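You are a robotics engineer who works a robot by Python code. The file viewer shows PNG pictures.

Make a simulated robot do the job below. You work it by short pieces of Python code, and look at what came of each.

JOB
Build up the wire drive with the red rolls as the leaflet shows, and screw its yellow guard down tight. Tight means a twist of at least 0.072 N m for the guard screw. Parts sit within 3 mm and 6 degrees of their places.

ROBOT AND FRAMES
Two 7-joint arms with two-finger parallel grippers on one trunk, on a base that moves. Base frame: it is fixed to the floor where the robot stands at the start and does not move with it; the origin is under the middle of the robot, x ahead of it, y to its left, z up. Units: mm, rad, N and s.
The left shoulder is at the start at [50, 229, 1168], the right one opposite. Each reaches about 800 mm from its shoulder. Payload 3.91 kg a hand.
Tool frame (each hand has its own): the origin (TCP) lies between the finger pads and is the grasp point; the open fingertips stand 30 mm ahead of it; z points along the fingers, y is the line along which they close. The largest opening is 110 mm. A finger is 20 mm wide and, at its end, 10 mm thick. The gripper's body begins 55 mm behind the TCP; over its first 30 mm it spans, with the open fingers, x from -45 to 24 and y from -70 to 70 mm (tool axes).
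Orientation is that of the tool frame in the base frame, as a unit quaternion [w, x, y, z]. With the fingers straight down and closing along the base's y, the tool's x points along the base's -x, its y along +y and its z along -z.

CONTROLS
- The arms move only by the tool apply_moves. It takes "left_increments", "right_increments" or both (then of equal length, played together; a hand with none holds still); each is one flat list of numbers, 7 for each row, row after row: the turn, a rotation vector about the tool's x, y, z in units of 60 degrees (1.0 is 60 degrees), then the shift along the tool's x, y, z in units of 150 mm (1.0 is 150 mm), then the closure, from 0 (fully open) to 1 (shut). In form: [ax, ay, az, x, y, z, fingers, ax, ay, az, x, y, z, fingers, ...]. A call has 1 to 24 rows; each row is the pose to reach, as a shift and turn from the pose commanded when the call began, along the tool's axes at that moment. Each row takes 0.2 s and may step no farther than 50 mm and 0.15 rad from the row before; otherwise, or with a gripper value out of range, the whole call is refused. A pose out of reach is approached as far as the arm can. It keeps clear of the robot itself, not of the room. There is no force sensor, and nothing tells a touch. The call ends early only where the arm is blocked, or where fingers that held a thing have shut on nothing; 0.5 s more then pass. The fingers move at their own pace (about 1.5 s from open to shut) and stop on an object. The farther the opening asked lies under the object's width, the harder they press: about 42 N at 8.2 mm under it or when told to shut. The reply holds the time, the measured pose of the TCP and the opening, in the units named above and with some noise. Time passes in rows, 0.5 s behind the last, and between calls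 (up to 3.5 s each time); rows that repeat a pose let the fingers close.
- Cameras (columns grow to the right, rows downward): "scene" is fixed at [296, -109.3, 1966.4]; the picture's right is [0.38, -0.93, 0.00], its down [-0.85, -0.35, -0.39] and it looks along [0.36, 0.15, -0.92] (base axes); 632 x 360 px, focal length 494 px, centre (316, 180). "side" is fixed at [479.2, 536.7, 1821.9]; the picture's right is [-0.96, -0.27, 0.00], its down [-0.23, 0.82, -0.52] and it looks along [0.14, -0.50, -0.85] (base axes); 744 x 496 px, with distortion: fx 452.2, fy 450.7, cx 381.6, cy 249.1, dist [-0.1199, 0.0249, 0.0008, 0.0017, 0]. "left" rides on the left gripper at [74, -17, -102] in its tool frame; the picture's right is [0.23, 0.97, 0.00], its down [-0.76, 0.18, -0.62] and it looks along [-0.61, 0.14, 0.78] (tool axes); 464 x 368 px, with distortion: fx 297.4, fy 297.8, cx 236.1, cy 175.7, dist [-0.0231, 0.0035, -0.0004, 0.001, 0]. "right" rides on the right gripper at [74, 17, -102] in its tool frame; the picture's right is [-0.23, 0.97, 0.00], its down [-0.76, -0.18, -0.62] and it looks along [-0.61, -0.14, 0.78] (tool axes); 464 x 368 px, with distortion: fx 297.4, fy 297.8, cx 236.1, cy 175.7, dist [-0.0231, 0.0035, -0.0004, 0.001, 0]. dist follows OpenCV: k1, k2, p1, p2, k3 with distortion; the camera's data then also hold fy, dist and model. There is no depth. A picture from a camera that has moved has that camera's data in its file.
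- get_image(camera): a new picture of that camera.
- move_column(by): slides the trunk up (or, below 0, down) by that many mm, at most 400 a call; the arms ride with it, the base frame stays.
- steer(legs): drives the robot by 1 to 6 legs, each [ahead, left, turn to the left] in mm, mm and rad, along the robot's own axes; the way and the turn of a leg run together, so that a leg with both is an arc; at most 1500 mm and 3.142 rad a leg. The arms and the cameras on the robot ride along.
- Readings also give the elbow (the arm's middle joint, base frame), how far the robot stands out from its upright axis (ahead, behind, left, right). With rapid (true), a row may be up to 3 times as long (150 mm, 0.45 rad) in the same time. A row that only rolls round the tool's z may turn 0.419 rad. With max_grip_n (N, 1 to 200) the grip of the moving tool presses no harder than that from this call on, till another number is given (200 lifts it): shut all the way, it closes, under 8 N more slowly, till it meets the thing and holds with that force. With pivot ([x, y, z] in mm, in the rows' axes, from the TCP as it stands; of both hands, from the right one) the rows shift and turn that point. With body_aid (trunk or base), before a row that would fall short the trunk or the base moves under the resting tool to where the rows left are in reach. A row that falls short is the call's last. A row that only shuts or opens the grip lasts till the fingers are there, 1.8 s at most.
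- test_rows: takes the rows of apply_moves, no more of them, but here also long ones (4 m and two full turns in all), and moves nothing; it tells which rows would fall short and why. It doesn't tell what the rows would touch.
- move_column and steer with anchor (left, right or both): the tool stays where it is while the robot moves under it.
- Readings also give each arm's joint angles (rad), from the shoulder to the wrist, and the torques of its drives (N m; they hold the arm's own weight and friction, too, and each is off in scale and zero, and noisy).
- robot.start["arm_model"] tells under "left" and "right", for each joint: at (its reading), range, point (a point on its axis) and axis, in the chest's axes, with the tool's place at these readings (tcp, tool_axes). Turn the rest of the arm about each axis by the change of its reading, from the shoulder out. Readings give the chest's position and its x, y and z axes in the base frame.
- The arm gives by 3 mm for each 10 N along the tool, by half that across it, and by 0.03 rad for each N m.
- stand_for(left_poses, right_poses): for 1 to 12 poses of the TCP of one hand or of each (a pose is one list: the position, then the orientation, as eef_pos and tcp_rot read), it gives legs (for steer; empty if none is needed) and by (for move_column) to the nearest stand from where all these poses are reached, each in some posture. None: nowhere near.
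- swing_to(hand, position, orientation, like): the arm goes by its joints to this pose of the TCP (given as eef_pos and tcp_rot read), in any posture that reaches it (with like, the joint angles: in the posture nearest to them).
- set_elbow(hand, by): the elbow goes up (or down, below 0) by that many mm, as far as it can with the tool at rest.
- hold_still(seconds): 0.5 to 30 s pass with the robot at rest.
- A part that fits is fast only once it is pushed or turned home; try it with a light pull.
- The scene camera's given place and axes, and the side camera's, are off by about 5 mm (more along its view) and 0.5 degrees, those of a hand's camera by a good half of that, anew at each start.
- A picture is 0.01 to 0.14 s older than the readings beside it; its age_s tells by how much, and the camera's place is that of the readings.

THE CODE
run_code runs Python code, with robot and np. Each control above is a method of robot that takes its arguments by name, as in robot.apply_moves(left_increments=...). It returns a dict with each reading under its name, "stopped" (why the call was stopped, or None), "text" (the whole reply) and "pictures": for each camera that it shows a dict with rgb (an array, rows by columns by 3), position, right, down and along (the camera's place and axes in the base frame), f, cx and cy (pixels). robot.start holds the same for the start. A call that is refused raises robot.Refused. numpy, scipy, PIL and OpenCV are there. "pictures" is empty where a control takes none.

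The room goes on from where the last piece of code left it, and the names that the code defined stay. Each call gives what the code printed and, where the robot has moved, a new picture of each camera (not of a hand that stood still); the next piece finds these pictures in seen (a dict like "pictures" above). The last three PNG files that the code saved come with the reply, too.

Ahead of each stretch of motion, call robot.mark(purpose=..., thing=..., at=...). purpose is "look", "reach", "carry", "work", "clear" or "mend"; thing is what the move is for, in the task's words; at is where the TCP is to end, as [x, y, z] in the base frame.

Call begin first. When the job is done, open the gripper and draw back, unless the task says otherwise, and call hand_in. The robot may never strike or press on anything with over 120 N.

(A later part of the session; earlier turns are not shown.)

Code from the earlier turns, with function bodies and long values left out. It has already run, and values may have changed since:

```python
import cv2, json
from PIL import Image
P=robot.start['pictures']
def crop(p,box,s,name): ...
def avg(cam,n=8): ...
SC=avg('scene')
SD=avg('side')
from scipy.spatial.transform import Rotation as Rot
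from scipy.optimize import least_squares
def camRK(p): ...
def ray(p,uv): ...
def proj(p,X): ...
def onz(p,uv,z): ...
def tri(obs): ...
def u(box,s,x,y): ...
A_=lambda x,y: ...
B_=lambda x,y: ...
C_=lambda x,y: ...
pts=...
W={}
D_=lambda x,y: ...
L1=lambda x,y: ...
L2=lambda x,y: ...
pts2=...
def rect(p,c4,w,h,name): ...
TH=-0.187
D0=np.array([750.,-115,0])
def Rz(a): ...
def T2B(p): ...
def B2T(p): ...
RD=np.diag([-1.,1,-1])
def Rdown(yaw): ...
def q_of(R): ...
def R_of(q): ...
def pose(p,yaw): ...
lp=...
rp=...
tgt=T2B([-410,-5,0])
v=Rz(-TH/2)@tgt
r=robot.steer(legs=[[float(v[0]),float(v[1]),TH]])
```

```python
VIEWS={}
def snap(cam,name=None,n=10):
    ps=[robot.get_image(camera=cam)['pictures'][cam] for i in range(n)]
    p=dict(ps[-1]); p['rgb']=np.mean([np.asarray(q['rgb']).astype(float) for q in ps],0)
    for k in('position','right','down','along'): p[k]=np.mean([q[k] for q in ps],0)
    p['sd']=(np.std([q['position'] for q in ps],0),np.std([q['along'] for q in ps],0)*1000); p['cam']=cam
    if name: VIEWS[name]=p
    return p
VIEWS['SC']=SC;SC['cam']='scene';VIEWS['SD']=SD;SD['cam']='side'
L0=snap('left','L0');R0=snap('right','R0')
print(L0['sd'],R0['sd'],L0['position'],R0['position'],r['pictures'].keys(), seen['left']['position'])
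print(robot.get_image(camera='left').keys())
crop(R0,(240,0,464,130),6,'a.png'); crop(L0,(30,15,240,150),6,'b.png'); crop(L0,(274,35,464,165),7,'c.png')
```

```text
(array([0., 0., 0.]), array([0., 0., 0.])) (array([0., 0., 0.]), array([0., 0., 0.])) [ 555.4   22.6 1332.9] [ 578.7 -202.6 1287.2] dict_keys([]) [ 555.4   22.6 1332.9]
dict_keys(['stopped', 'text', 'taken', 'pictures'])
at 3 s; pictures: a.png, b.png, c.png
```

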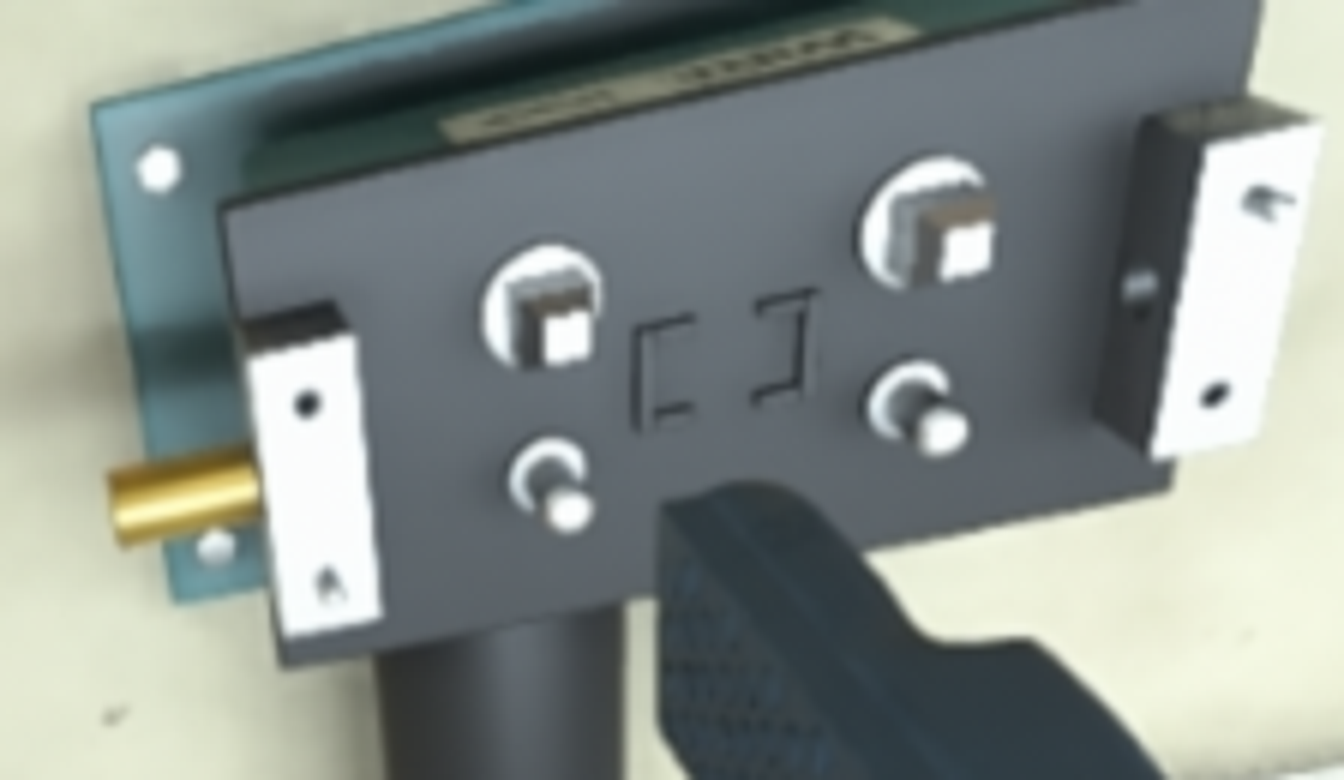

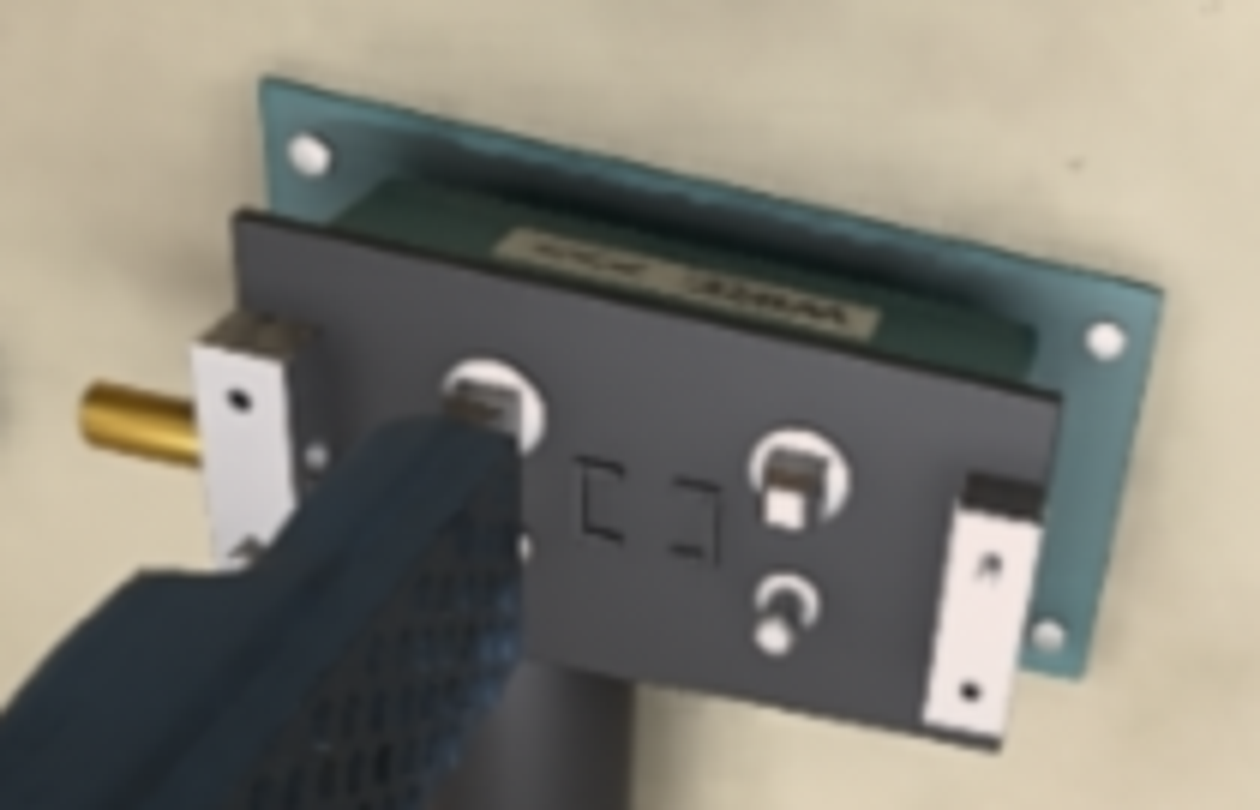

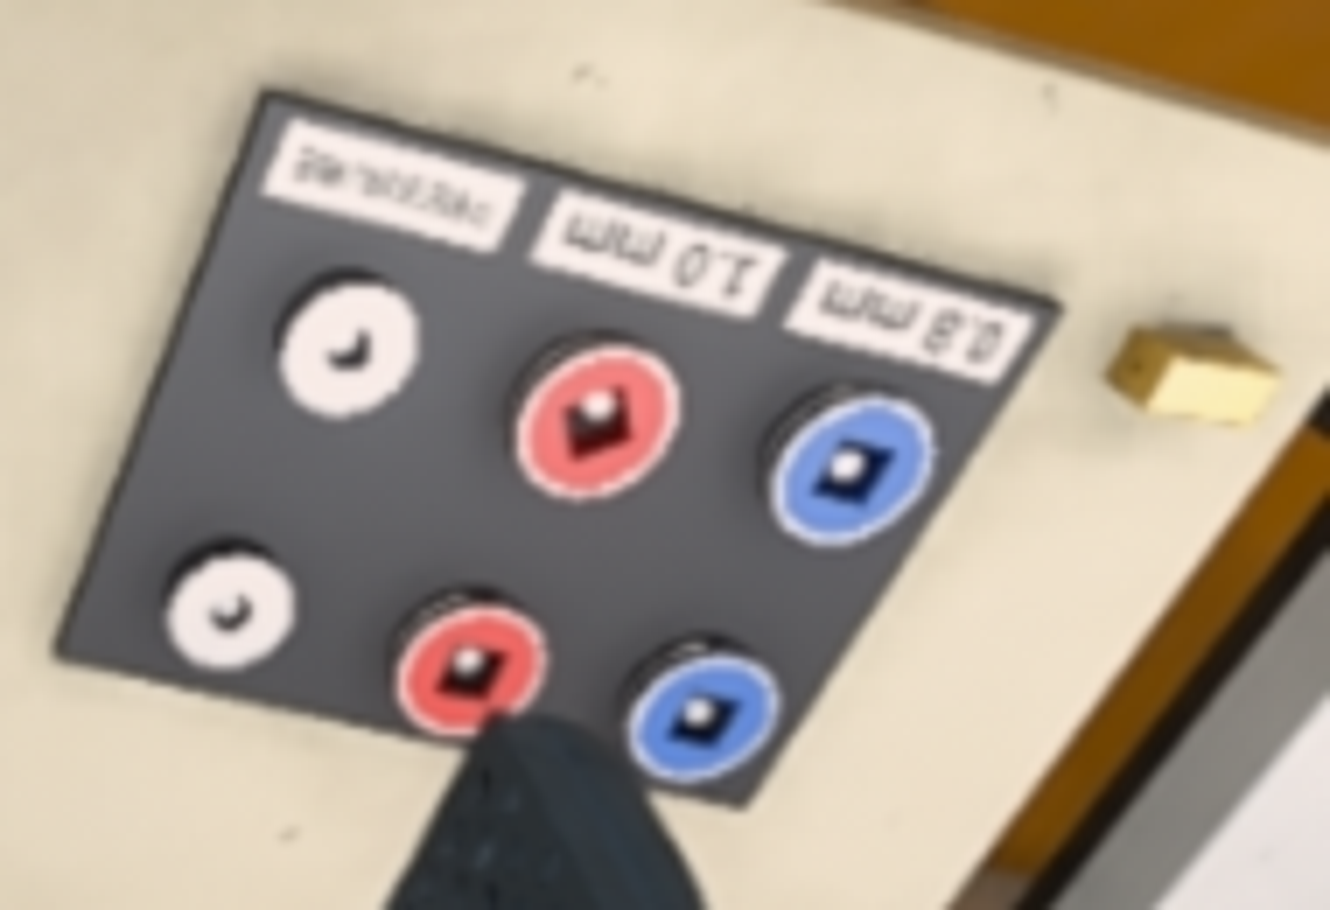

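```python
def cropr(p,box,s,name):
    im=Image.fromarray(np.asarray(p['rgb']).astype(np.uint8)).crop(box)
    im=im.resize((int(im.width*s),int(im.height*s)),Image.LANCZOS).rotate(180); im.save(name)
cropr(L0,(90,160,300,240),7,'a.png'); crop(R0,(30,0,230,135),7,'b.png'); cropr(R0,(105,145,365,250),5.5,'c.png')
```

```text
at 3 s; pictures: a.png, b.png, c.png
```

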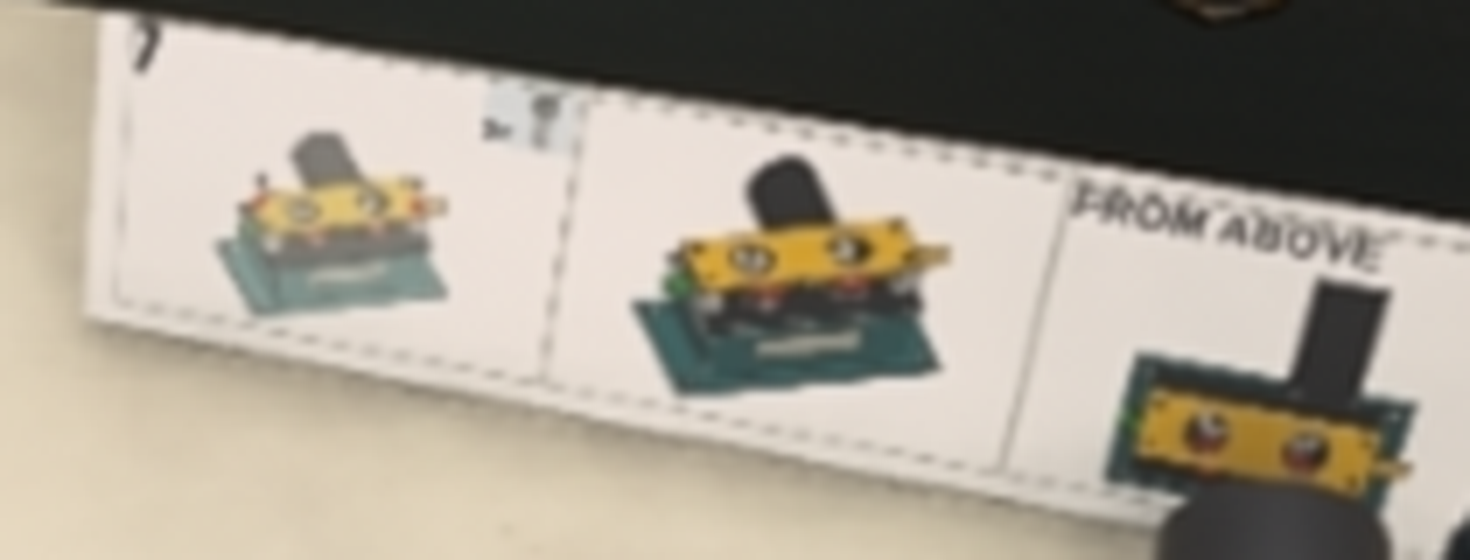

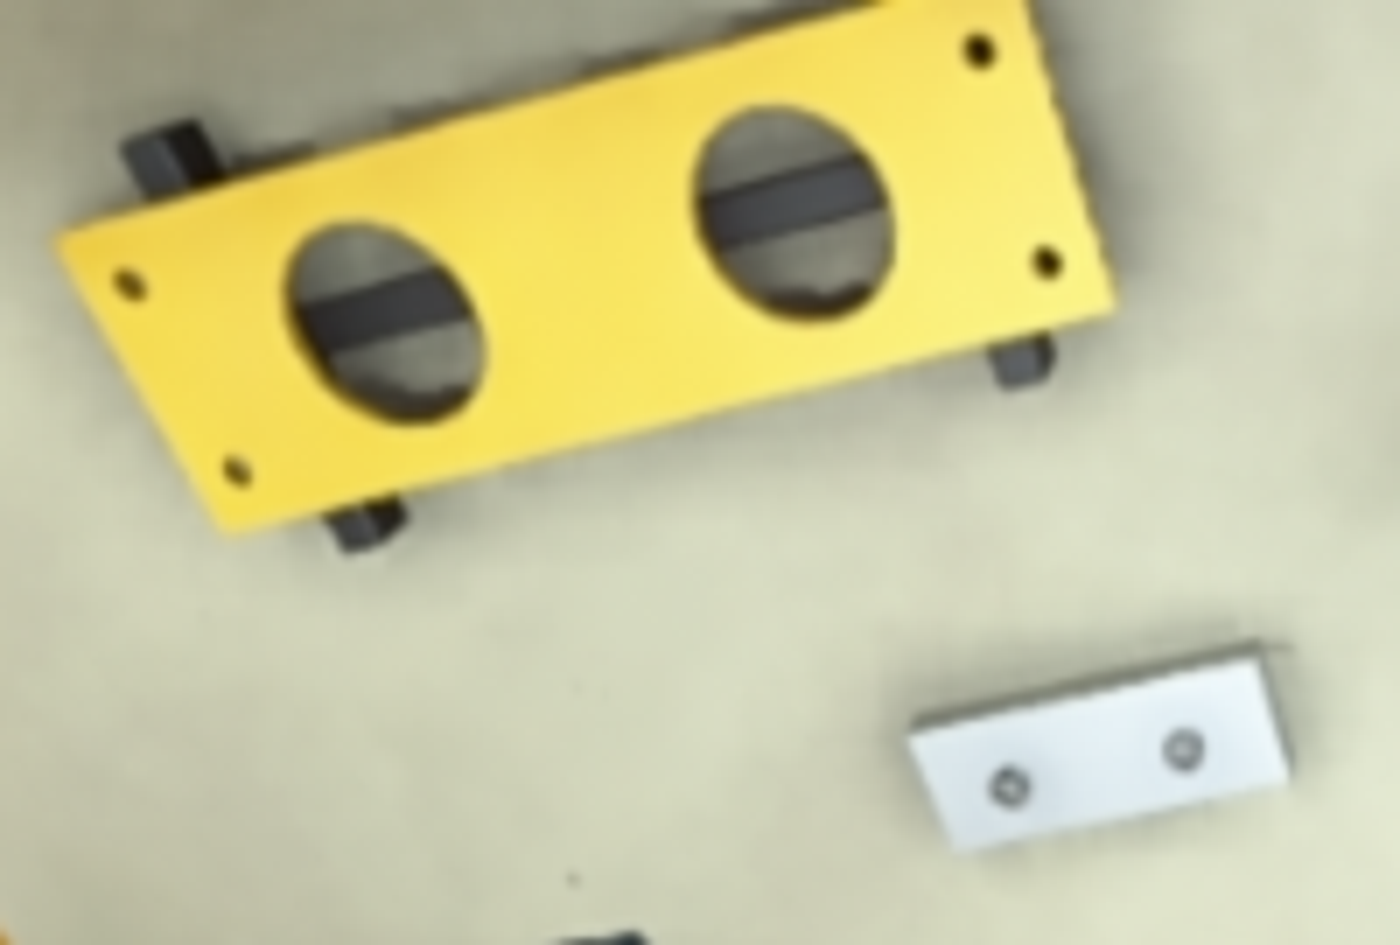

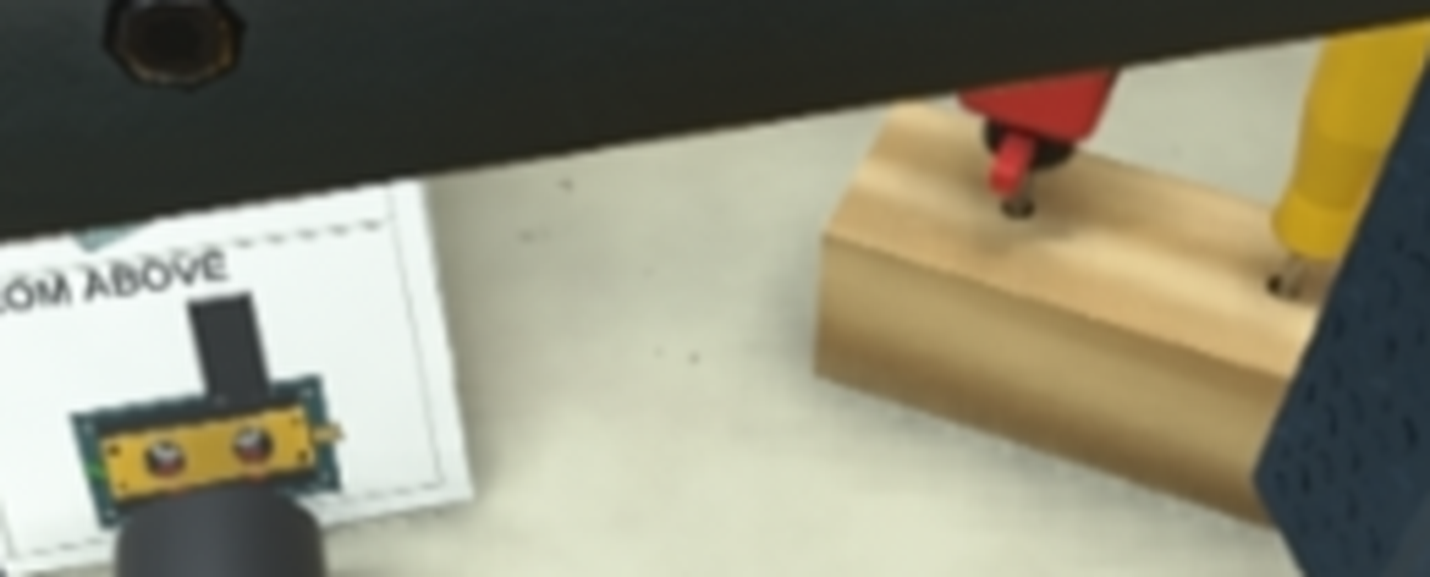

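```python
OBS={}
def add(view,box,s,d):
    for k,(x,y) in d.items(): OBS[(view,k)]=u(box,s,x,y)
for k,(a,b) in {**pts,**pts2}.items():
    if k in('tab_nl','brass'): continue
    OBS[('SC',k)]=a; OBS[('SD',k)]=b
add('R0',(240,0),6,dict(bolt_nr=(159,169),base_nr=(91,105),top_nr=(221,211),hole_nr=(307,403),hole_fl=(1215,395),sq_r=(566,338),sq_l=(967,250),pin_r=(569,511),pin_l=(943,431),top_fl=(1172,490)))
add('R0',(30,0),7,dict(g_nr=(130,285),g_fr=(237,471),g_nl=(979,50),g_fl=(1047,262),scr_r=(1010,787),scr_l=(1184,750)))
add('L0',(30,15),6,dict(base_nr=(262,78),base_nl=(1163,293),bolt_nr=(309,156),bolt_nl=(1105,341),top_nr=(234,218),top_nl=(1061,400),hole_nr=(239,400),hole_fl=(970,691),sq_l=(785,509),pin_l=(773,636),top_fl=(1000,751)))
add('L0',(274,35),7,dict(wh_n=(349,349),wh_f=(231,610),red_n=(598,421),red_f=(471,671),blue_n=(852,470),blue_f=(703,717),brd_nr=(267,97),brd_nl=(1063,308),brd_fl=(746,809),brd_fr=(57,657)))
CAL={c:np.zeros(6) for c in('scene','side','left','right')}
VC={}
def cor(p,c=None,vc=None):
    c=CAL[p['cam']] if c is None else c
    if vc is not None: c=c+vc
    R,K,d=camRK(p); q=dict(p); q['position']=np.array(p['position'])+R.T@c[:3]
    R2=Rot.from_rotvec(c[3:]/1000).as_matrix()@R; q['right'],q['down'],q['along']=R2; return q
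MOUNT={'left':(np.array([74,-17,-102.]),None),'right':(np.array([74,17,-102.]),None)}
def fproj(R,K,d,o,X):
    Xc=(X-o)@R.T; x=Xc[:,0]/Xc[:,2]; y=Xc[:,1]/Xc[:,2]; r2=x*x+y*y; g=1+d[0]*r2+d[1]*r2*r2
    return np.c_[K[0,0]*(x*g+2*d[2]*x*y+d[3]*(r2+2*x*x))+K[0,2],K[1,1]*(y*g+d[2]*(r2+2*y*y)+2*d[3]*x*y)+K[1,2]]
EXTRA=[]
def BA(verbose=True,sv=(0.4,1.5)):
    global W
    from collections import Counter
    cnt=Counter(k for v,k in OBS); names=[k for k in cnt if cnt[k]>=2]
    views=sorted({v for v,k in OBS}); cams=list(CAL)
    for k in names:
        if k not in W: W[k]=tri([(cor(VIEWS[v]),OBS[(v,kk)]) for v,kk in OBS if kk==k])[0]
    pre={v:camRK(VIEWS[v]) for v in views}
    idx={v:[i for i,k in enumerate(names) if (v,k) in OBS] for v in views}
    uv={v:np.array([OBS[(v,names[i])] for i in idx[v]]).reshape(-1,2) for v in views}
    x0=np.r_[np.concatenate([CAL[c] for c in cams]),np.zeros(6*len(views)),np.concatenate([W[k] for k in names])]
    def unpack(x): return x[:24].reshape(4,6),x[24:24+6*len(views)].reshape(-1,6),x[24+6*len(views):].reshape(-1,3)
    def res(x,det=False):
        C,V,X=unpack(x); out=[];dd={}
        for j,v in enumerate(views):
            p=VIEWS[v]; c=C[cams.index(p['cam'])]+V[j]; R,K,d=pre[v]
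            e=fproj(Rot.from_rotvec(c[3:]/1000).as_matrix()@R,K,d,p['position']+R.T@c[:3],X[idx[v]])-uv[v]
            dd[v]=e; z=e.ravel()/0.35; out.append(np.sign(z)*np.sqrt(2*4*(np.sqrt(1+z*z/4)-1)+1e-16))
            out.append(V[j]/np.array([sv[0]]*3+[sv[1]]*3))
        for j,c in enumerate(cams): out.append(C[j]/(np.array([4,4,8,7,7,7]) if j<2 else np.array([2,2,3,4,4,4])))
        for f in EXTRA: out.append(f(dict(zip(cams,C)),dict(zip(names,X))))
        return dd if det else np.concatenate(out)
    s=least_squares(res,x0,method='lm',max_nfev=4000,diff_step=None)
    C,V,X=unpack(s.x); cov=np.linalg.pinv(s.jac.T@s.jac); sC,sV,sX=unpack(np.sqrt(np.diag(cov)))
    for j,c in enumerate(cams): CAL[c]=C[j].copy()
    for j,v in enumerate(views): VC[v]=V[j].copy()
    global SW; SW={}
    for i,k in enumerate(names): W[k]=X[i].copy(); SW[k]=sX[i]
    dd=res(s.x,True)
    if verbose:
        for j,c in enumerate(cams): print(c,C[j],sC[j])
        for j,v in enumerate(views): print(v,'rms %.2f'%np.sqrt((dd[v]**2).mean()),V[j],[(names[i],e.round(1)) for i,e in zip(idx[v],dd[v]) if np.abs(e).max()>0.9])
BA()
for k in SW: print(k,W[k],B2T(W[k]),SW[k])
```

```text
scene [ 1.57  1.15 -4.06 -1.87  3.31 -3.16] [2.93 2.95 4.83 3.14 3.13 2.88]
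side [ 1.81 -0.61  3.94  1.57 -6.74  0.93] [2.91 3.25 5.32 3.26 3.11 3.19]
left [ 0.95 -1.01 -0.72 -1.93 -0.33 -1.97] [1.61 1.58 2.08 3.18 2.97 2.73]
right [0.61 1.39 1.37 4.06 2.14 1.77] [1.71 1.6  2.23 3.3  3.12 2.71]
L0 rms 0.11 [ 0.04 -0.04 -0.01 -0.27 -0.05 -0.28] []
R0 rms 0.09 [0.02 0.06 0.02 0.57 0.3  0.25] []
SC rms 0.15 [ 0.02  0.01 -0.01 -0.09  0.15 -0.15] []
SD rms 0.19 [ 0.02 -0.01  0.01  0.07 -0.31  0.04] [('top_fl', array([-0.2, -1. ]))]
base_nl [707.22   9.99 854.87] [-65.27 114.86 854.87] [2.47 2.02 4.32]
base_nr [ 663.97 -213.23  855.84] [ -66.27 -112.51  855.84] [2.31 2.18 4.16]
bolt_nl [718.93  -4.31 859.99] [-51.11 102.99 859.99] [2.51 2.01 4.3 ]
bolt_nr [ 680.65 -204.04  860.71] [ -51.59 -100.38  860.71] [2.35 2.15 4.12]
top_nl [712.78 -11.6  919.46] [-55.79  94.67 919.46] [2.39 1.89 3.86]
top_nr [ 678.25 -195.3   921.35] [-55.57 -92.24 921.35] [2.24 2.02 3.66]
top_fl [809.25 -28.84 921.13] [ 42.2   95.67 921.13] [2.77 1.93 3.71]
hole_fl [777.02 -32.65 946.33] [ 11.24  85.94 946.33] [2.57 1.86 3.48]
hole_nl [742.05 -26.19 947.7 ] [-24.33  85.78 947.7 ] [2.51 1.96 3.72]
hole_fr [ 746.29 -199.2   949.56] [ 12.01 -83.42 949.56] [2.59 2.2  3.85]
hole_nr [ 709.9  -192.14  947.3 ] [-25.06 -83.25 947.3 ] [2.32 1.99 3.5 ]
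sq_l [731.88 -73.41 944.21] [-25.54  37.5  944.21] [2.37 1.82 3.46]
sq_r [ 718.69 -143.86  944.16] [-25.4  -34.18 944.16] [2.37 1.9  3.57]
pin_l [765.2  -80.32 944.04] [  8.49  36.9  944.04] [2.52 1.85 3.48]
pin_r [ 752.16 -150.58  944.69] [  8.73 -34.55 944.69] [2.51 1.93 3.59]
g_fl [ 642.73 -311.12  875.21] [ -68.94 -212.65  875.21] [2.32 2.59 4.45]
g_nl [ 607.42 -304.66  874.74] [-104.83 -212.87  874.74] [2.22 2.54 4.38]
g_fr [ 611.09 -477.75  875.32] [ -69.05 -382.25  875.32] [2.39 3.63 4.6 ]
g_nr [ 575.86 -470.96  875.64] [-104.93 -382.13  875.64] [2.32 3.55 4.52]
scr_l [ 741.15 -335.06  871.93] [  32.22 -217.87  871.93] [2.78 2.8  4.63]
scr_r [ 734.06 -374.5   870.8 ] [  32.58 -257.94  870.8 ] [2.79 3.06 4.72]
red_top [ 882.3  -440.68 1078.44] [ 190.54 -295.4  1078.44] [3.45 3.37 3.58]
yel_top [ 816.9  -500.3  1050.12] [ 137.37 -366.15 1050.12] [3.21 3.75 3.83]
yel_hole [ 818.91 -498.3   924.8 ] [ 138.97 -363.81  924.8 ] [3.34 3.87 4.71]
red_hole [ 883.57 -443.5   922.3 ] [ 192.31 -297.94  922.3 ] [3.62 3.55 4.64]
red_f [808.88 220.9  871.62] [ -4.6  340.99 871.62] [2.93 2.76 4.14]
red_n [741.81 232.92 871.72] [-72.73 340.33 871.72] [2.63 2.78 4.08]
blue_f [819.38 284.37 871.4 ] [ -6.07 405.3  871.4 ] [3.01 3.08 4.17]
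blue_n [751.09 297.68 871.03] [-75.65 405.69 871.03] [2.71 3.12 4.11]
wh_f [795.25 156.82 871.36] [ -6.07 275.49 871.36] [2.84 2.47 4.14]
wh_n [727.6  171.02 871.51] [-75.18 276.87 871.51] [2.54 2.49 4.08]
green [917.78 301.06 863.23] [ 87.51 440.   863.23] [3.7  3.26 4.71]
tip [910.43 252.02 859.95] [ 89.39 390.45 859.95] [3.61 3.02 4.65]
brd_fl [854.34 312.59 859.42] [ 23.03 439.54 859.42] [3.23 3.27 4.32]
brd_nl [714.04 339.85 857.59] [-119.89  440.23  857.59] [2.63 3.35 4.2 ]
brd_nr [677.25 144.61 857.34] [-119.75  241.56  857.34] [2.38 2.38 4.17]
brd_fr [817.91 118.09 857.74] [ 23.39 241.65 857.74] [2.98 2.36 4.29]
lf_tr [1037.03 -286.71 1119.3 ] [ 313.95 -115.36 1119.3 ] [4.16 2.66 3.26]
lf_br [ 893.1  -255.53  855.39] [ 166.73 -111.47  855.39] [3.56 2.66 4.84]
lf_bl [975.33 152.87 859.94] [171.6  305.09 859.94] [3.94 2.67 4.65]
at 3 s; pictures: none, as the robot has not moved
```

```python
def cv(name): 
    return cor(VIEWS[name],vc=VC.get(name))
def pj(p,X):
    R,K,d=camRK(p); return fproj(R,K,d,np.array(p['position']),np.atleast_2d(np.array(X,float)))
def sample(p,X):
    sh=X.shape[:-1]; uv=pj(p,X.reshape(-1,3)).astype(np.float32)
    from scipy.ndimage import map_coordinates
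    im=np.asarray(p['rgb']).astype(float)
    return np.stack([map_coordinates(im[...,c],[uv[:,1],uv[:,0]],order=3,mode='constant') for c in range(3)],-1).reshape(*sh,3)
def ortho(p,c,half,s,yaw=None,grid=5,ex=None,ey=None):
    hx,hy=(half,half) if np.isscalar(half) else half
    yaw=TH if yaw is None else yaw
    if ex is None: ex,ey=Rz(yaw)[:,0],Rz(yaw)[:,1]
    a=hx-(np.arange(int(2*hx*s))+.5)/s; b=hy-(np.arange(int(2*hy*s))+.5)/s
    X=np.array(c,float)+a[:,None,None]*ex+b[None,:,None]*ey
    im=np.clip(sample(p,X),0,255).astype(np.uint8).copy()
    if grid:
        for i in range(-int(hx//grid),int(hx//grid)+1):
            for j in range(-int(hy//grid),int(hy//grid)+1):
                cv2.circle(im,(int((hy-j*grid)*s),int((hx-i*grid)*s)),3 if i==j==0 else 1,(0,255,0),-1)
    return im
def save(rows,name): Image.fromarray(np.vstack([np.hstack(r) for r in rows])).save(name)
save([[ortho(cv(v),W[k],22,9) for v in('SC','SD','L0')] for k in('red_n','red_f')],'a.png')
save([[ortho(cv(v),W[k],18,9) for v in('SC','SD','L0','R0')] for k in('sq_l','sq_r')],'b.png')
```

```text
at 3 s; pictures: a.png, b.png
```

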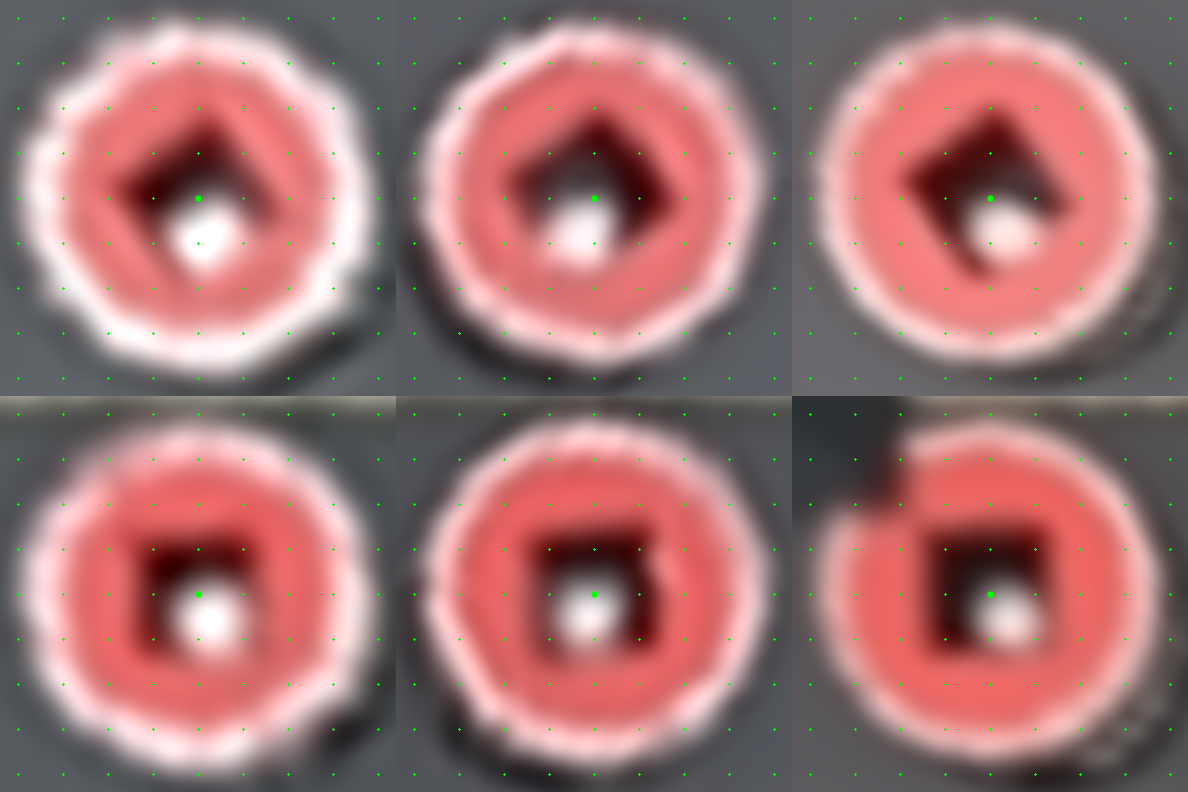

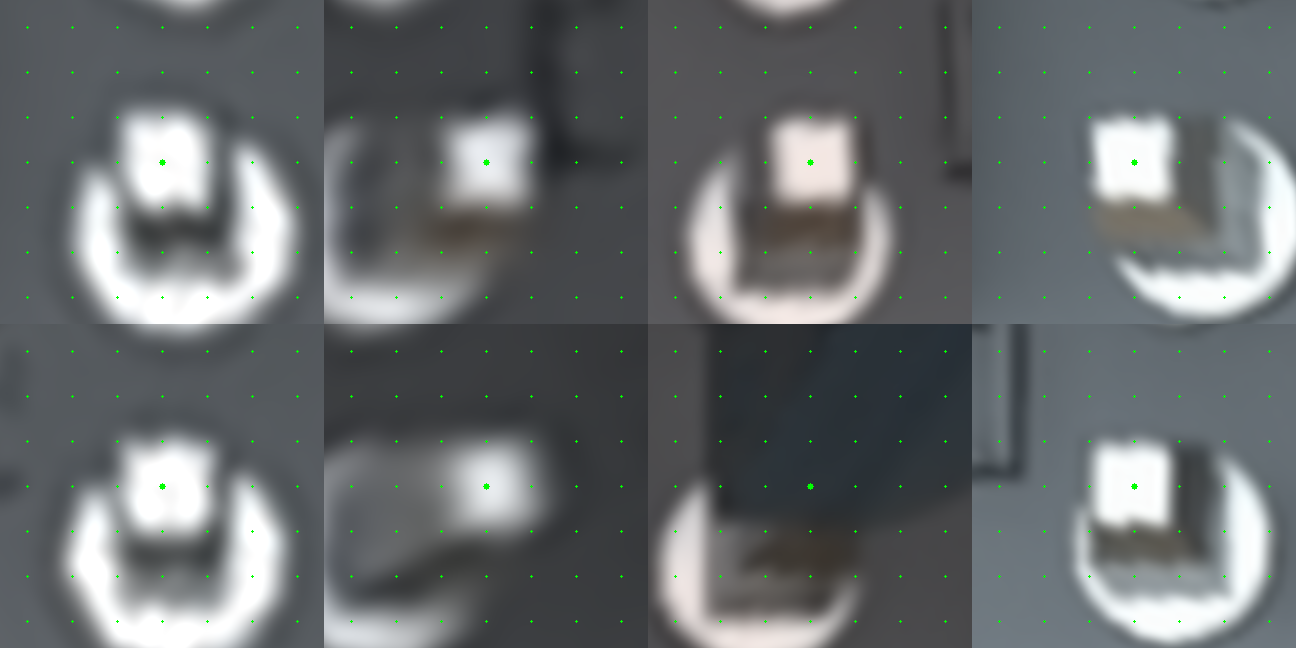

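```python
from scipy.spatial.transform import Slerp
LAST=r
CMD={h:[np.array(r[h+'_eef_pos'],float),Rdown(-0.1807)] for h in('left','right')}
GRIP={'left':110.,'right':110.}
LOG=[]
def rows_of(h,poses):
    p0,R0=CMD[h]; out=[]
    for p,R,w in poses:
        out+=list(Rot.from_matrix(R0.T@R).as_rotvec()/(np.pi/3))+list(R0.T@(np.array(p)-p0)/150)+[float(np.clip(1-w/110,0,1))]
    return [float(x) for x in out]
def meas(h,r=None):
    r=r or LAST; return np.array(r[h+'_eef_pos'],float),R_of(r[h+'_tcp_rot'])
def report(h):
    p,R=meas(h); print(h,'t',LAST['clock'],'tcp',p,'T',B2T(p),'err',p-CMD[h][0],'rot err mrad',Rot.from_matrix(R@CMD[h][1].T).as_rotvec()*1000,'w',LAST[h+'_width'],'\n   q',LAST[h+'_joint angles'],'tau',LAST[h+'_joint torques'])
def play(left=None,right=None,quiet=False,**kw):
    global LAST
    d={h:list(v) for h,v in(('left',left),('right',right)) if v}
    n=max(len(v) for v in d.values())
    for h in d: d[h]+= [d[h][-1]]*(n-len(d[h]))
    LAST=robot.apply_moves(**{h+'_increments':rows_of(h,d[h]) for h in d},**kw)
    for h in d:
        CMD[h]=[np.array(d[h][-1][0],float),d[h][-1][1]]; GRIP[h]=d[h][-1][2]
        if not quiet: report(h)
    LOG.append(({h:(CMD[h][0].copy(),CMD[h][1].copy()) for h in CMD},{k:v for k,v in LAST.items() if k!='pictures'}))
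    if LAST['stopped']: print('STOPPED',LAST['stopped'],LAST['text'])
    return LAST
def test(h,poses): print(robot.test_rows(**{h+'_increments':rows_of(h,poses)})['text'])
def path(h,wps,R1=None,w=None,v=38,blend=40,n=None,rot=(0,1),wr=(0,0.7),start=None,amax=0.13):
    p0,R0=CMD[h] if start is None else start[:2]; w0=GRIP[h] if start is None else start[2]
    R1=R0 if R1 is None else R1; w=w0 if w is None else w
    Pw=[np.array(p0,float)]+[np.array(x,float) for x in wps]; Dn=[Pw[0]]
    for i in range(1,len(Pw)-1):
        a,b,c=Pw[i-1:i+2]; la,lc=np.linalg.norm(a-b),np.linalg.norm(c-b)
        s=b+(a-b)/la*min(blend,la/2); e=b+(c-b)/lc*min(blend,lc/2)
        Dn+=[(1-t)**2*s+2*t*(1-t)*b+t*t*e for t in np.linspace(0,1,12)]
    Dn=np.array(Dn+[Pw[-1]]); S=np.r_[0,np.cumsum(np.linalg.norm(np.diff(Dn,axis=0),axis=1)+1e-9)]
    rv=Rot.from_matrix(R0.T@R1).as_rotvec()
    def prof(n):
        k=max(1,min(4,n//3)); sp=np.minimum(1,np.minimum(np.arange(1,n+1),np.arange(n,0,-1))/(k+1)); return np.cumsum(sp)/sp.sum()
    if n is None:
        n=1
        while np.diff(np.r_[0,prof(n)]).max()*max(S[-1]/v,np.linalg.norm(rv)/(rot[1]-rot[0])/amax)>1: n+=1
    out=[]
    for f in prof(n):
        p=np.array([np.interp(f*S[-1],S,Dn[:,i]) for i in range(3)])
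        fr=np.clip((f-rot[0])/(rot[1]-rot[0]),0,1); fw=np.clip((f-wr[0])/(wr[1]-wr[0]),0,1)
        out.append((p,R0@Rot.from_rotvec(rv*fr).as_matrix(),w0+(w-w0)*fw))
    return out
def mark(pu,th,at): robot.mark(purpose=pu,thing=th,at=[float(x) for x in at])
Z=np.array([0,0,1.])
hov=W['red_n']+Z*75
ps=path('left',[hov+Z*70,hov],Rdown(TH+np.radians(37)),w=58); print(len(ps)); test('left',ps)
```

```text
15
every row is in reach
at 3 s; pictures: scene, side
```

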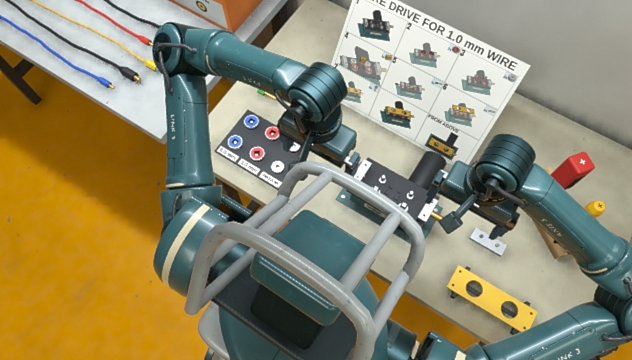

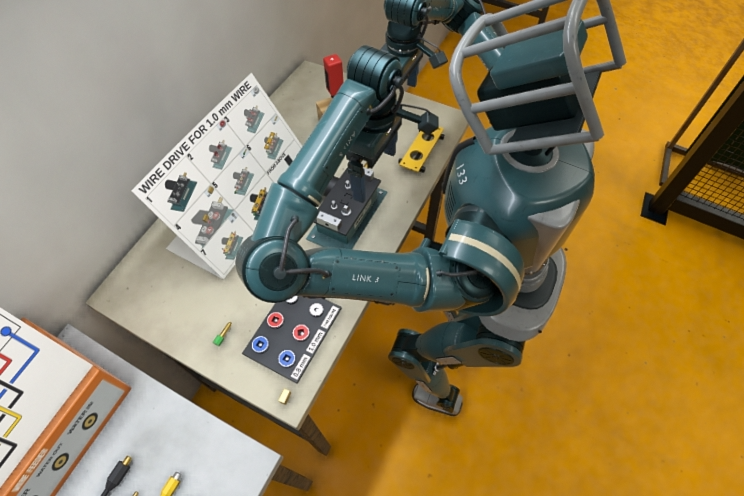

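```python
mark('reach','first red roll',hov)
play(left=ps); print(LAST['text'])
L1v=snap('left','L1'); crop(L1v,(0,0,464,280),3,'a.png')
def tool_from_cam(p):
    h=p['cam']; t=MOUNT[h][0]; R,K,d=camRK(p); Rt=R.T@RCT[h]; return np.array(p['position'])-Rt@t,Rt
RCT={h:camRK(P[h])[0]@np.array(robot.start['arm_model'][h]['tool_axes']).T for h in('left','right')}
MOUNT={h:(np.array(robot.start['arm_model'][h]['tool_axes'])@(P[h]['position']-np.array(robot.start['arm_model'][h]['tcp'])-[0,0,1167.8]),None) for h in('left','right')}
print(RCT,MOUNT)
for v in('L0','L1'):
    p,R=tool_from_cam(VIEWS[v]); print(p,Rot.from_matrix(R@RD.T).as_rotvec()*1000)
```

```text
left t 5.9 tcp [742.  234.3 944.6] T [-72.8  341.72 944.6 ] err [ 0.19  1.38 -2.12] rot err mrad [ 2.4  -1.49  1.12] w 57.9 
   q [1.522, 1.454, -1.637, 2.215, -1.646, 1.487, -1.737] tau [5.12, 0.23, 5.22, -0.04, 0.01, -0.05, -0.01]
clock: 5.9
left_eef_pos: [742.0, 234.3, 944.6]
left_tcp_rot: [0.001, -0.228, 0.974, 0.001]
left_width: 57.9
left_joint angles: [1.522, 1.454, -1.637, 2.215, -1.646, 1.487, -1.737]
left_joint torques: [5.12, 0.23, 5.22, -0.04, 0.01, -0.05, -0.01]
left_elbow: [550.4, 463.0, 1162.3]
right_eef_pos: [648.5, -231.2, 1186.1]
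right_tcp_rot: [-0.001, 0.09, 0.996, 0.001]
right_width: 109.8
right_joint angles: [1.812, 0.635, -1.101, 2.016, -1.091, 2.011, -1.604]
right_joint torques: [10.24, -0.02, 4.68, -2.29, -0.03, -0.09, -0.05]
right_elbow: [575.0, -493.7, 1239.0]
left joints allow a turn about the tool's z of: [1.222, -4.712]
trunk travel left (down, up): [-388.0, 115.0]
robot x, y, heading: [350.3, -44.4, -0.181]
stands out: [388.0, 295.0, 597.0, 467.0]
chest position: [350.4, -42.9, 1167.7]
chest axes: [[0.9837, -0.1798, 0.0], [0.1798, 0.9837, 0.0], [0.0, 0.0, 1.0]]
{'left': array([[ 0.23,  0.97, -0.  ],
       [-0.76,  0.18, -0.62],
       [-0.61,  0.14,  0.78]]), 'right': array([[-0.23,  0.97,  0.  ],
       [-0.76, -0.18, -0.62],
       [-0.61, -0.14,  0.78]])} {'left': (array([  72.99,  -18.66, -102.4 ]), None), 'right': (array([  72.8 ,   16.19, -101.32]), None)}
[ 630.48   27.43 1230.43] [  -3.39    0.39 -181.54]
[741.16 232.73 944.43] [  0.78  -1.59 459.91]
at 6 s; pictures: scene, left, side, a.png
```

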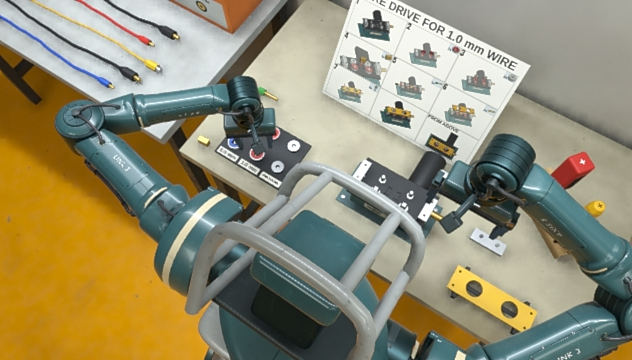

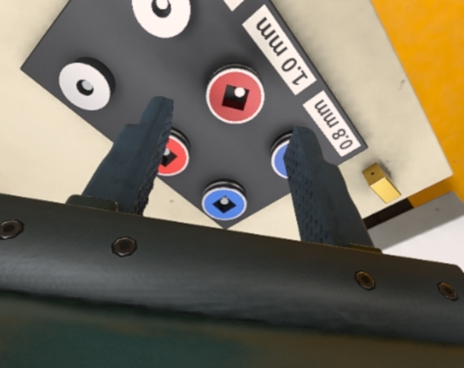

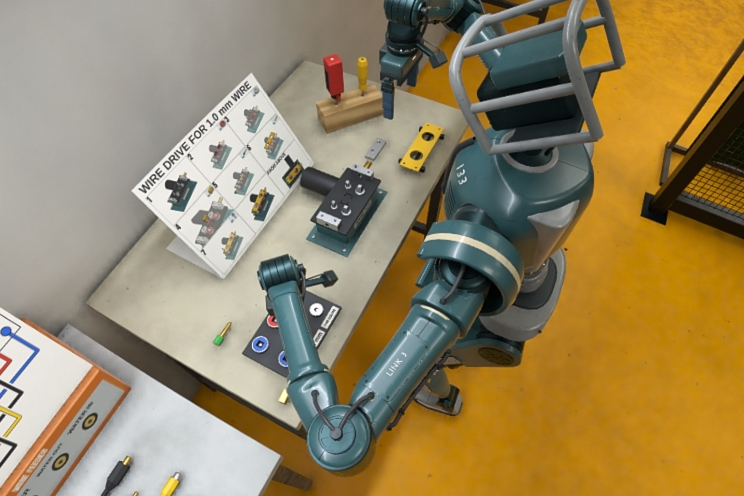

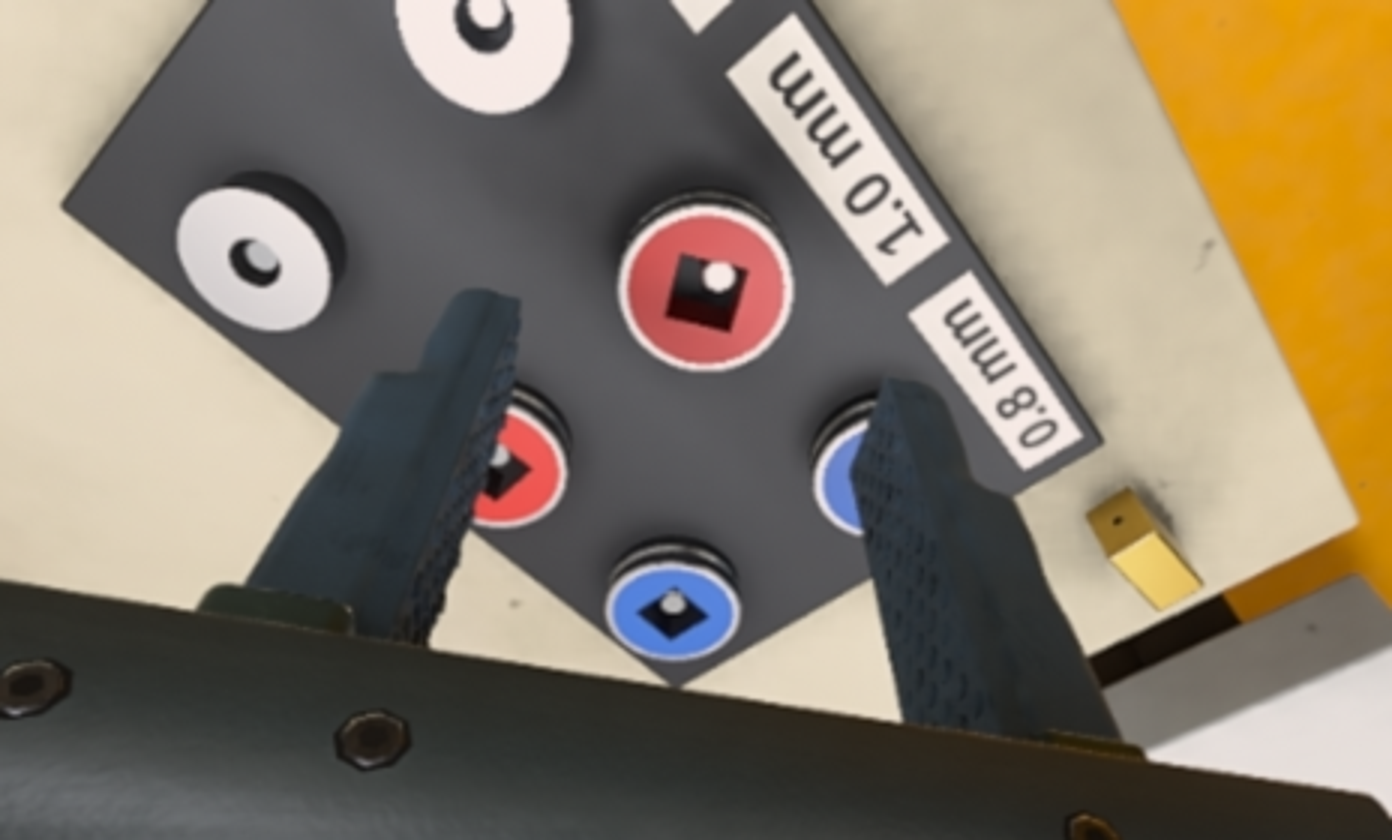

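```python
def nomR(sgn):
    a=np.radians(13.16); e=np.arcsin(0.6235)
    right=np.array([sgn*np.sin(a),np.cos(a),0]); hdir=np.array([-np.cos(a),sgn*np.sin(a),0])
    along=hdir*np.sin(e)+Z*np.cos(e); return np.array([right,np.cross(along,right),along])
RCT={'left':nomR(1),'right':nomR(-1)}; MOUNT={'left':(np.array([74,-17.3,-102.]),None),'right':(np.array([74,17.3,-102.]),None)}
s_=dict(seen['left']); s_['cam']='left'
for p_ in (L0,L1v,s_):
    p,R=tool_from_cam(p_); print(p,Rot.from_matrix(R@RD.T).as_rotvec()*1000)
def circ(p,c,rad,sign=-1,win=2.5,ch=None,it=3,arc=None,ex=np.array([1.,0,0]),ey=np.array([0,1.,0]),fixr=False):
    c=np.array(c,float); r0=rad
    for _ in range(it):
        an=np.radians(np.arange(0,360,4.)) if arc is None else np.radians(arc)
        rr=np.arange(rad-win,rad+win,0.05); dirs=np.cos(an)[:,None]*ex+np.sin(an)[:,None]*ey
        I=sample(p,c+rr[None,:,None]*dirs[:,None,:]); I=I.mean(-1) if ch is None else I@np.array(ch,float)
        g=sign*np.gradient(I,axis=1); j=g.argmax(1); gm=g.max(1); uvs=pj(p,c+(rad+win)*dirs)
        ok=(gm>0.35*np.percentile(gm,80))&(j>1)&(j<len(rr)-2)&(uvs.min(1)>1)&(uvs[:,0]<p['rgb'].shape[1]-2)
        xy=np.c_[np.cos(an),np.sin(an)][ok]*rr[j][ok,None]
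        s=least_squares(lambda x:np.r_[np.linalg.norm(xy-x[:2],axis=1)-(r0 if fixr else x[2])],[0,0,rad],loss='cauchy',f_scale=0.25)
        c=c+s.x[0]*ex+s.x[1]*ey; rad=s.x[2]; win=max(1.2,win*0.6)
    return c,rad,np.median(np.abs(s.fun)),ok.sum()
add('L1',(0,0),3,dict(red_n=(706,289),wh_f=(255,260),blue_f=(673,612),wh_n=(484,18),red_f=(497,468),brd_fr=(64,206),brd_nl=(1103,445),brd_fl=(677,688)))
BA(False)
for it in range(2):
    for v,ks in(('L1',['red_n','wh_f','blue_f','wh_n','red_f']),('L0',['red_n','wh_f','blue_f','wh_n','red_f','blue_n']),('SC',['red_n','wh_f','blue_f','wh_n','red_f','blue_n']),('SD',['red_n','wh_f','blue_f','wh_n','red_f','blue_n'])):
        for k in ks:
            c,rad,e,n=circ(cv(v),W[k],15 if k[0]=='w' else 18); OBS[(v,k)]=tuple(pj(cv(v),c)[0])
            if it: print(v,k,c,round(rad,2),round(e,2),n)
    BA(it==1)
for k in ['red_n','red_f','wh_n','wh_f','brd_fr','brd_nl','sq_l','sq_r']: print(k,W[k],SW[k])
save([[ortho(cv('L1'),W['red_n'],22,18,yaw=TH+np.radians(37))]],'a.png')
crop(L1v,(110,80,340,200),6,'b.png')
```

```text
[ 631.3    26.07 1230.89] [  -1.9    -0.1  -181.39]
[742.63 232.13 944.89] [  2.36  -1.59 460.06]
[742.63 232.13 944.89] [  2.36  -1.59 460.06]
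L1 red_n [742.74 232.83 870.53] 18.25 0.05 90
L1 wh_f [796.08 156.91 870.78] 15.12 0.05 90
L1 blue_f [820.42 284.66 870.1 ] 18.51 0.11 90
L1 wh_n [728.22 170.94 870.96] 15.12 0.05 49
L1 red_f [809.6  220.45 870.69] 18.55 0.05 45
L0 red_n [742.92 233.13 870.53] 18.76 0.14 90
L0 wh_f [795.93 156.81 870.78] 15.39 0.15 90
L0 blue_f [820.77 284.82 870.1 ] 18.89 0.19 90
L0 wh_n [728.24 170.88 870.96] 15.43 0.14 90
L0 red_f [809.63 220.85 870.69] 18.74 0.14 83
L0 blue_n [751.71 297.8  870.3 ] 18.77 0.19 90
SC red_n [742.59 232.88 870.53] 19.17 0.23 90
SC wh_f [795.75 156.78 870.78] 15.77 0.21 90
SC blue_f [820.28 284.83 870.1 ] 19.22 0.18 87
SC wh_n [727.99 171.03 870.96] 16.03 0.2 90
SC red_f [809.4  220.92 870.69] 19.27 0.25 90
SC blue_n [751.62 297.76 870.3 ] 19.19 0.31 90
SD red_n [743.09 232.92 870.53] 18.72 0.19 90
SD wh_f [796.22 156.65 870.78] 15.28 0.16 90
SD blue_f [820.76 284.51 870.1 ] 18.82 0.15 90
SD wh_n [728.35 170.83 870.96] 15.46 0.21 90
SD red_f [809.92 220.66 870.69] 18.98 0.16 90
SD blue_n [751.95 297.75 870.3 ] 18.85 0.29 90
scene [ 1.43  0.96 -4.77 -1.77  2.83 -3.33] [2.89 2.92 2.67 2.9  2.79 2.74]
side [ 1.33 -0.5   3.08  1.5  -6.91  0.73] [2.78 3.1  2.49 3.07 2.99 2.84]
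left [ 1.21 -0.93 -0.37 -1.92  0.57 -1.08] [1.33 1.48 1.86 2.59 2.42 2.53]
right [0.39 1.56 1.74 4.29 2.63 1.84] [1.54 1.51 2.01 3.17 2.99 2.46]
L0 rms 0.11 [ 0.02 -0.06  0.01 -0.49  0.01 -0.27] []
L1 rms 0.08 [ 0.03  0.02 -0.02  0.21  0.07  0.12] []
R0 rms 0.09 [0.02 0.06 0.03 0.6  0.37 0.26] []
SC rms 0.15 [ 0.01  0.01 -0.01 -0.08  0.13 -0.15] []
SD rms 0.19 [ 0.01 -0.    0.01  0.07 -0.32  0.03] [('top_fl', array([-0.2, -1. ]))]
red_n [742.76 232.86 870.56] [1.67 1.45 2.56]
red_f [809.61 220.54 870.71] [1.87 1.47 2.47]
wh_n [728.22 170.93 870.96] [1.6  1.34 2.47]
wh_f [796.06 156.89 870.78] [1.8  1.39 2.39]
brd_fr [818.58 117.88 857.05] [1.83 1.44 2.35]
brd_nl [714.7  340.05 856.89] [1.58 1.58 2.3 ]
sq_l [732.39 -73.81 943.5 ] [1.7  1.42 2.36]
sq_r [ 719.14 -144.37  943.55] [1.77 1.47 2.54]
at 6 s; pictures: a.png, b.png
```

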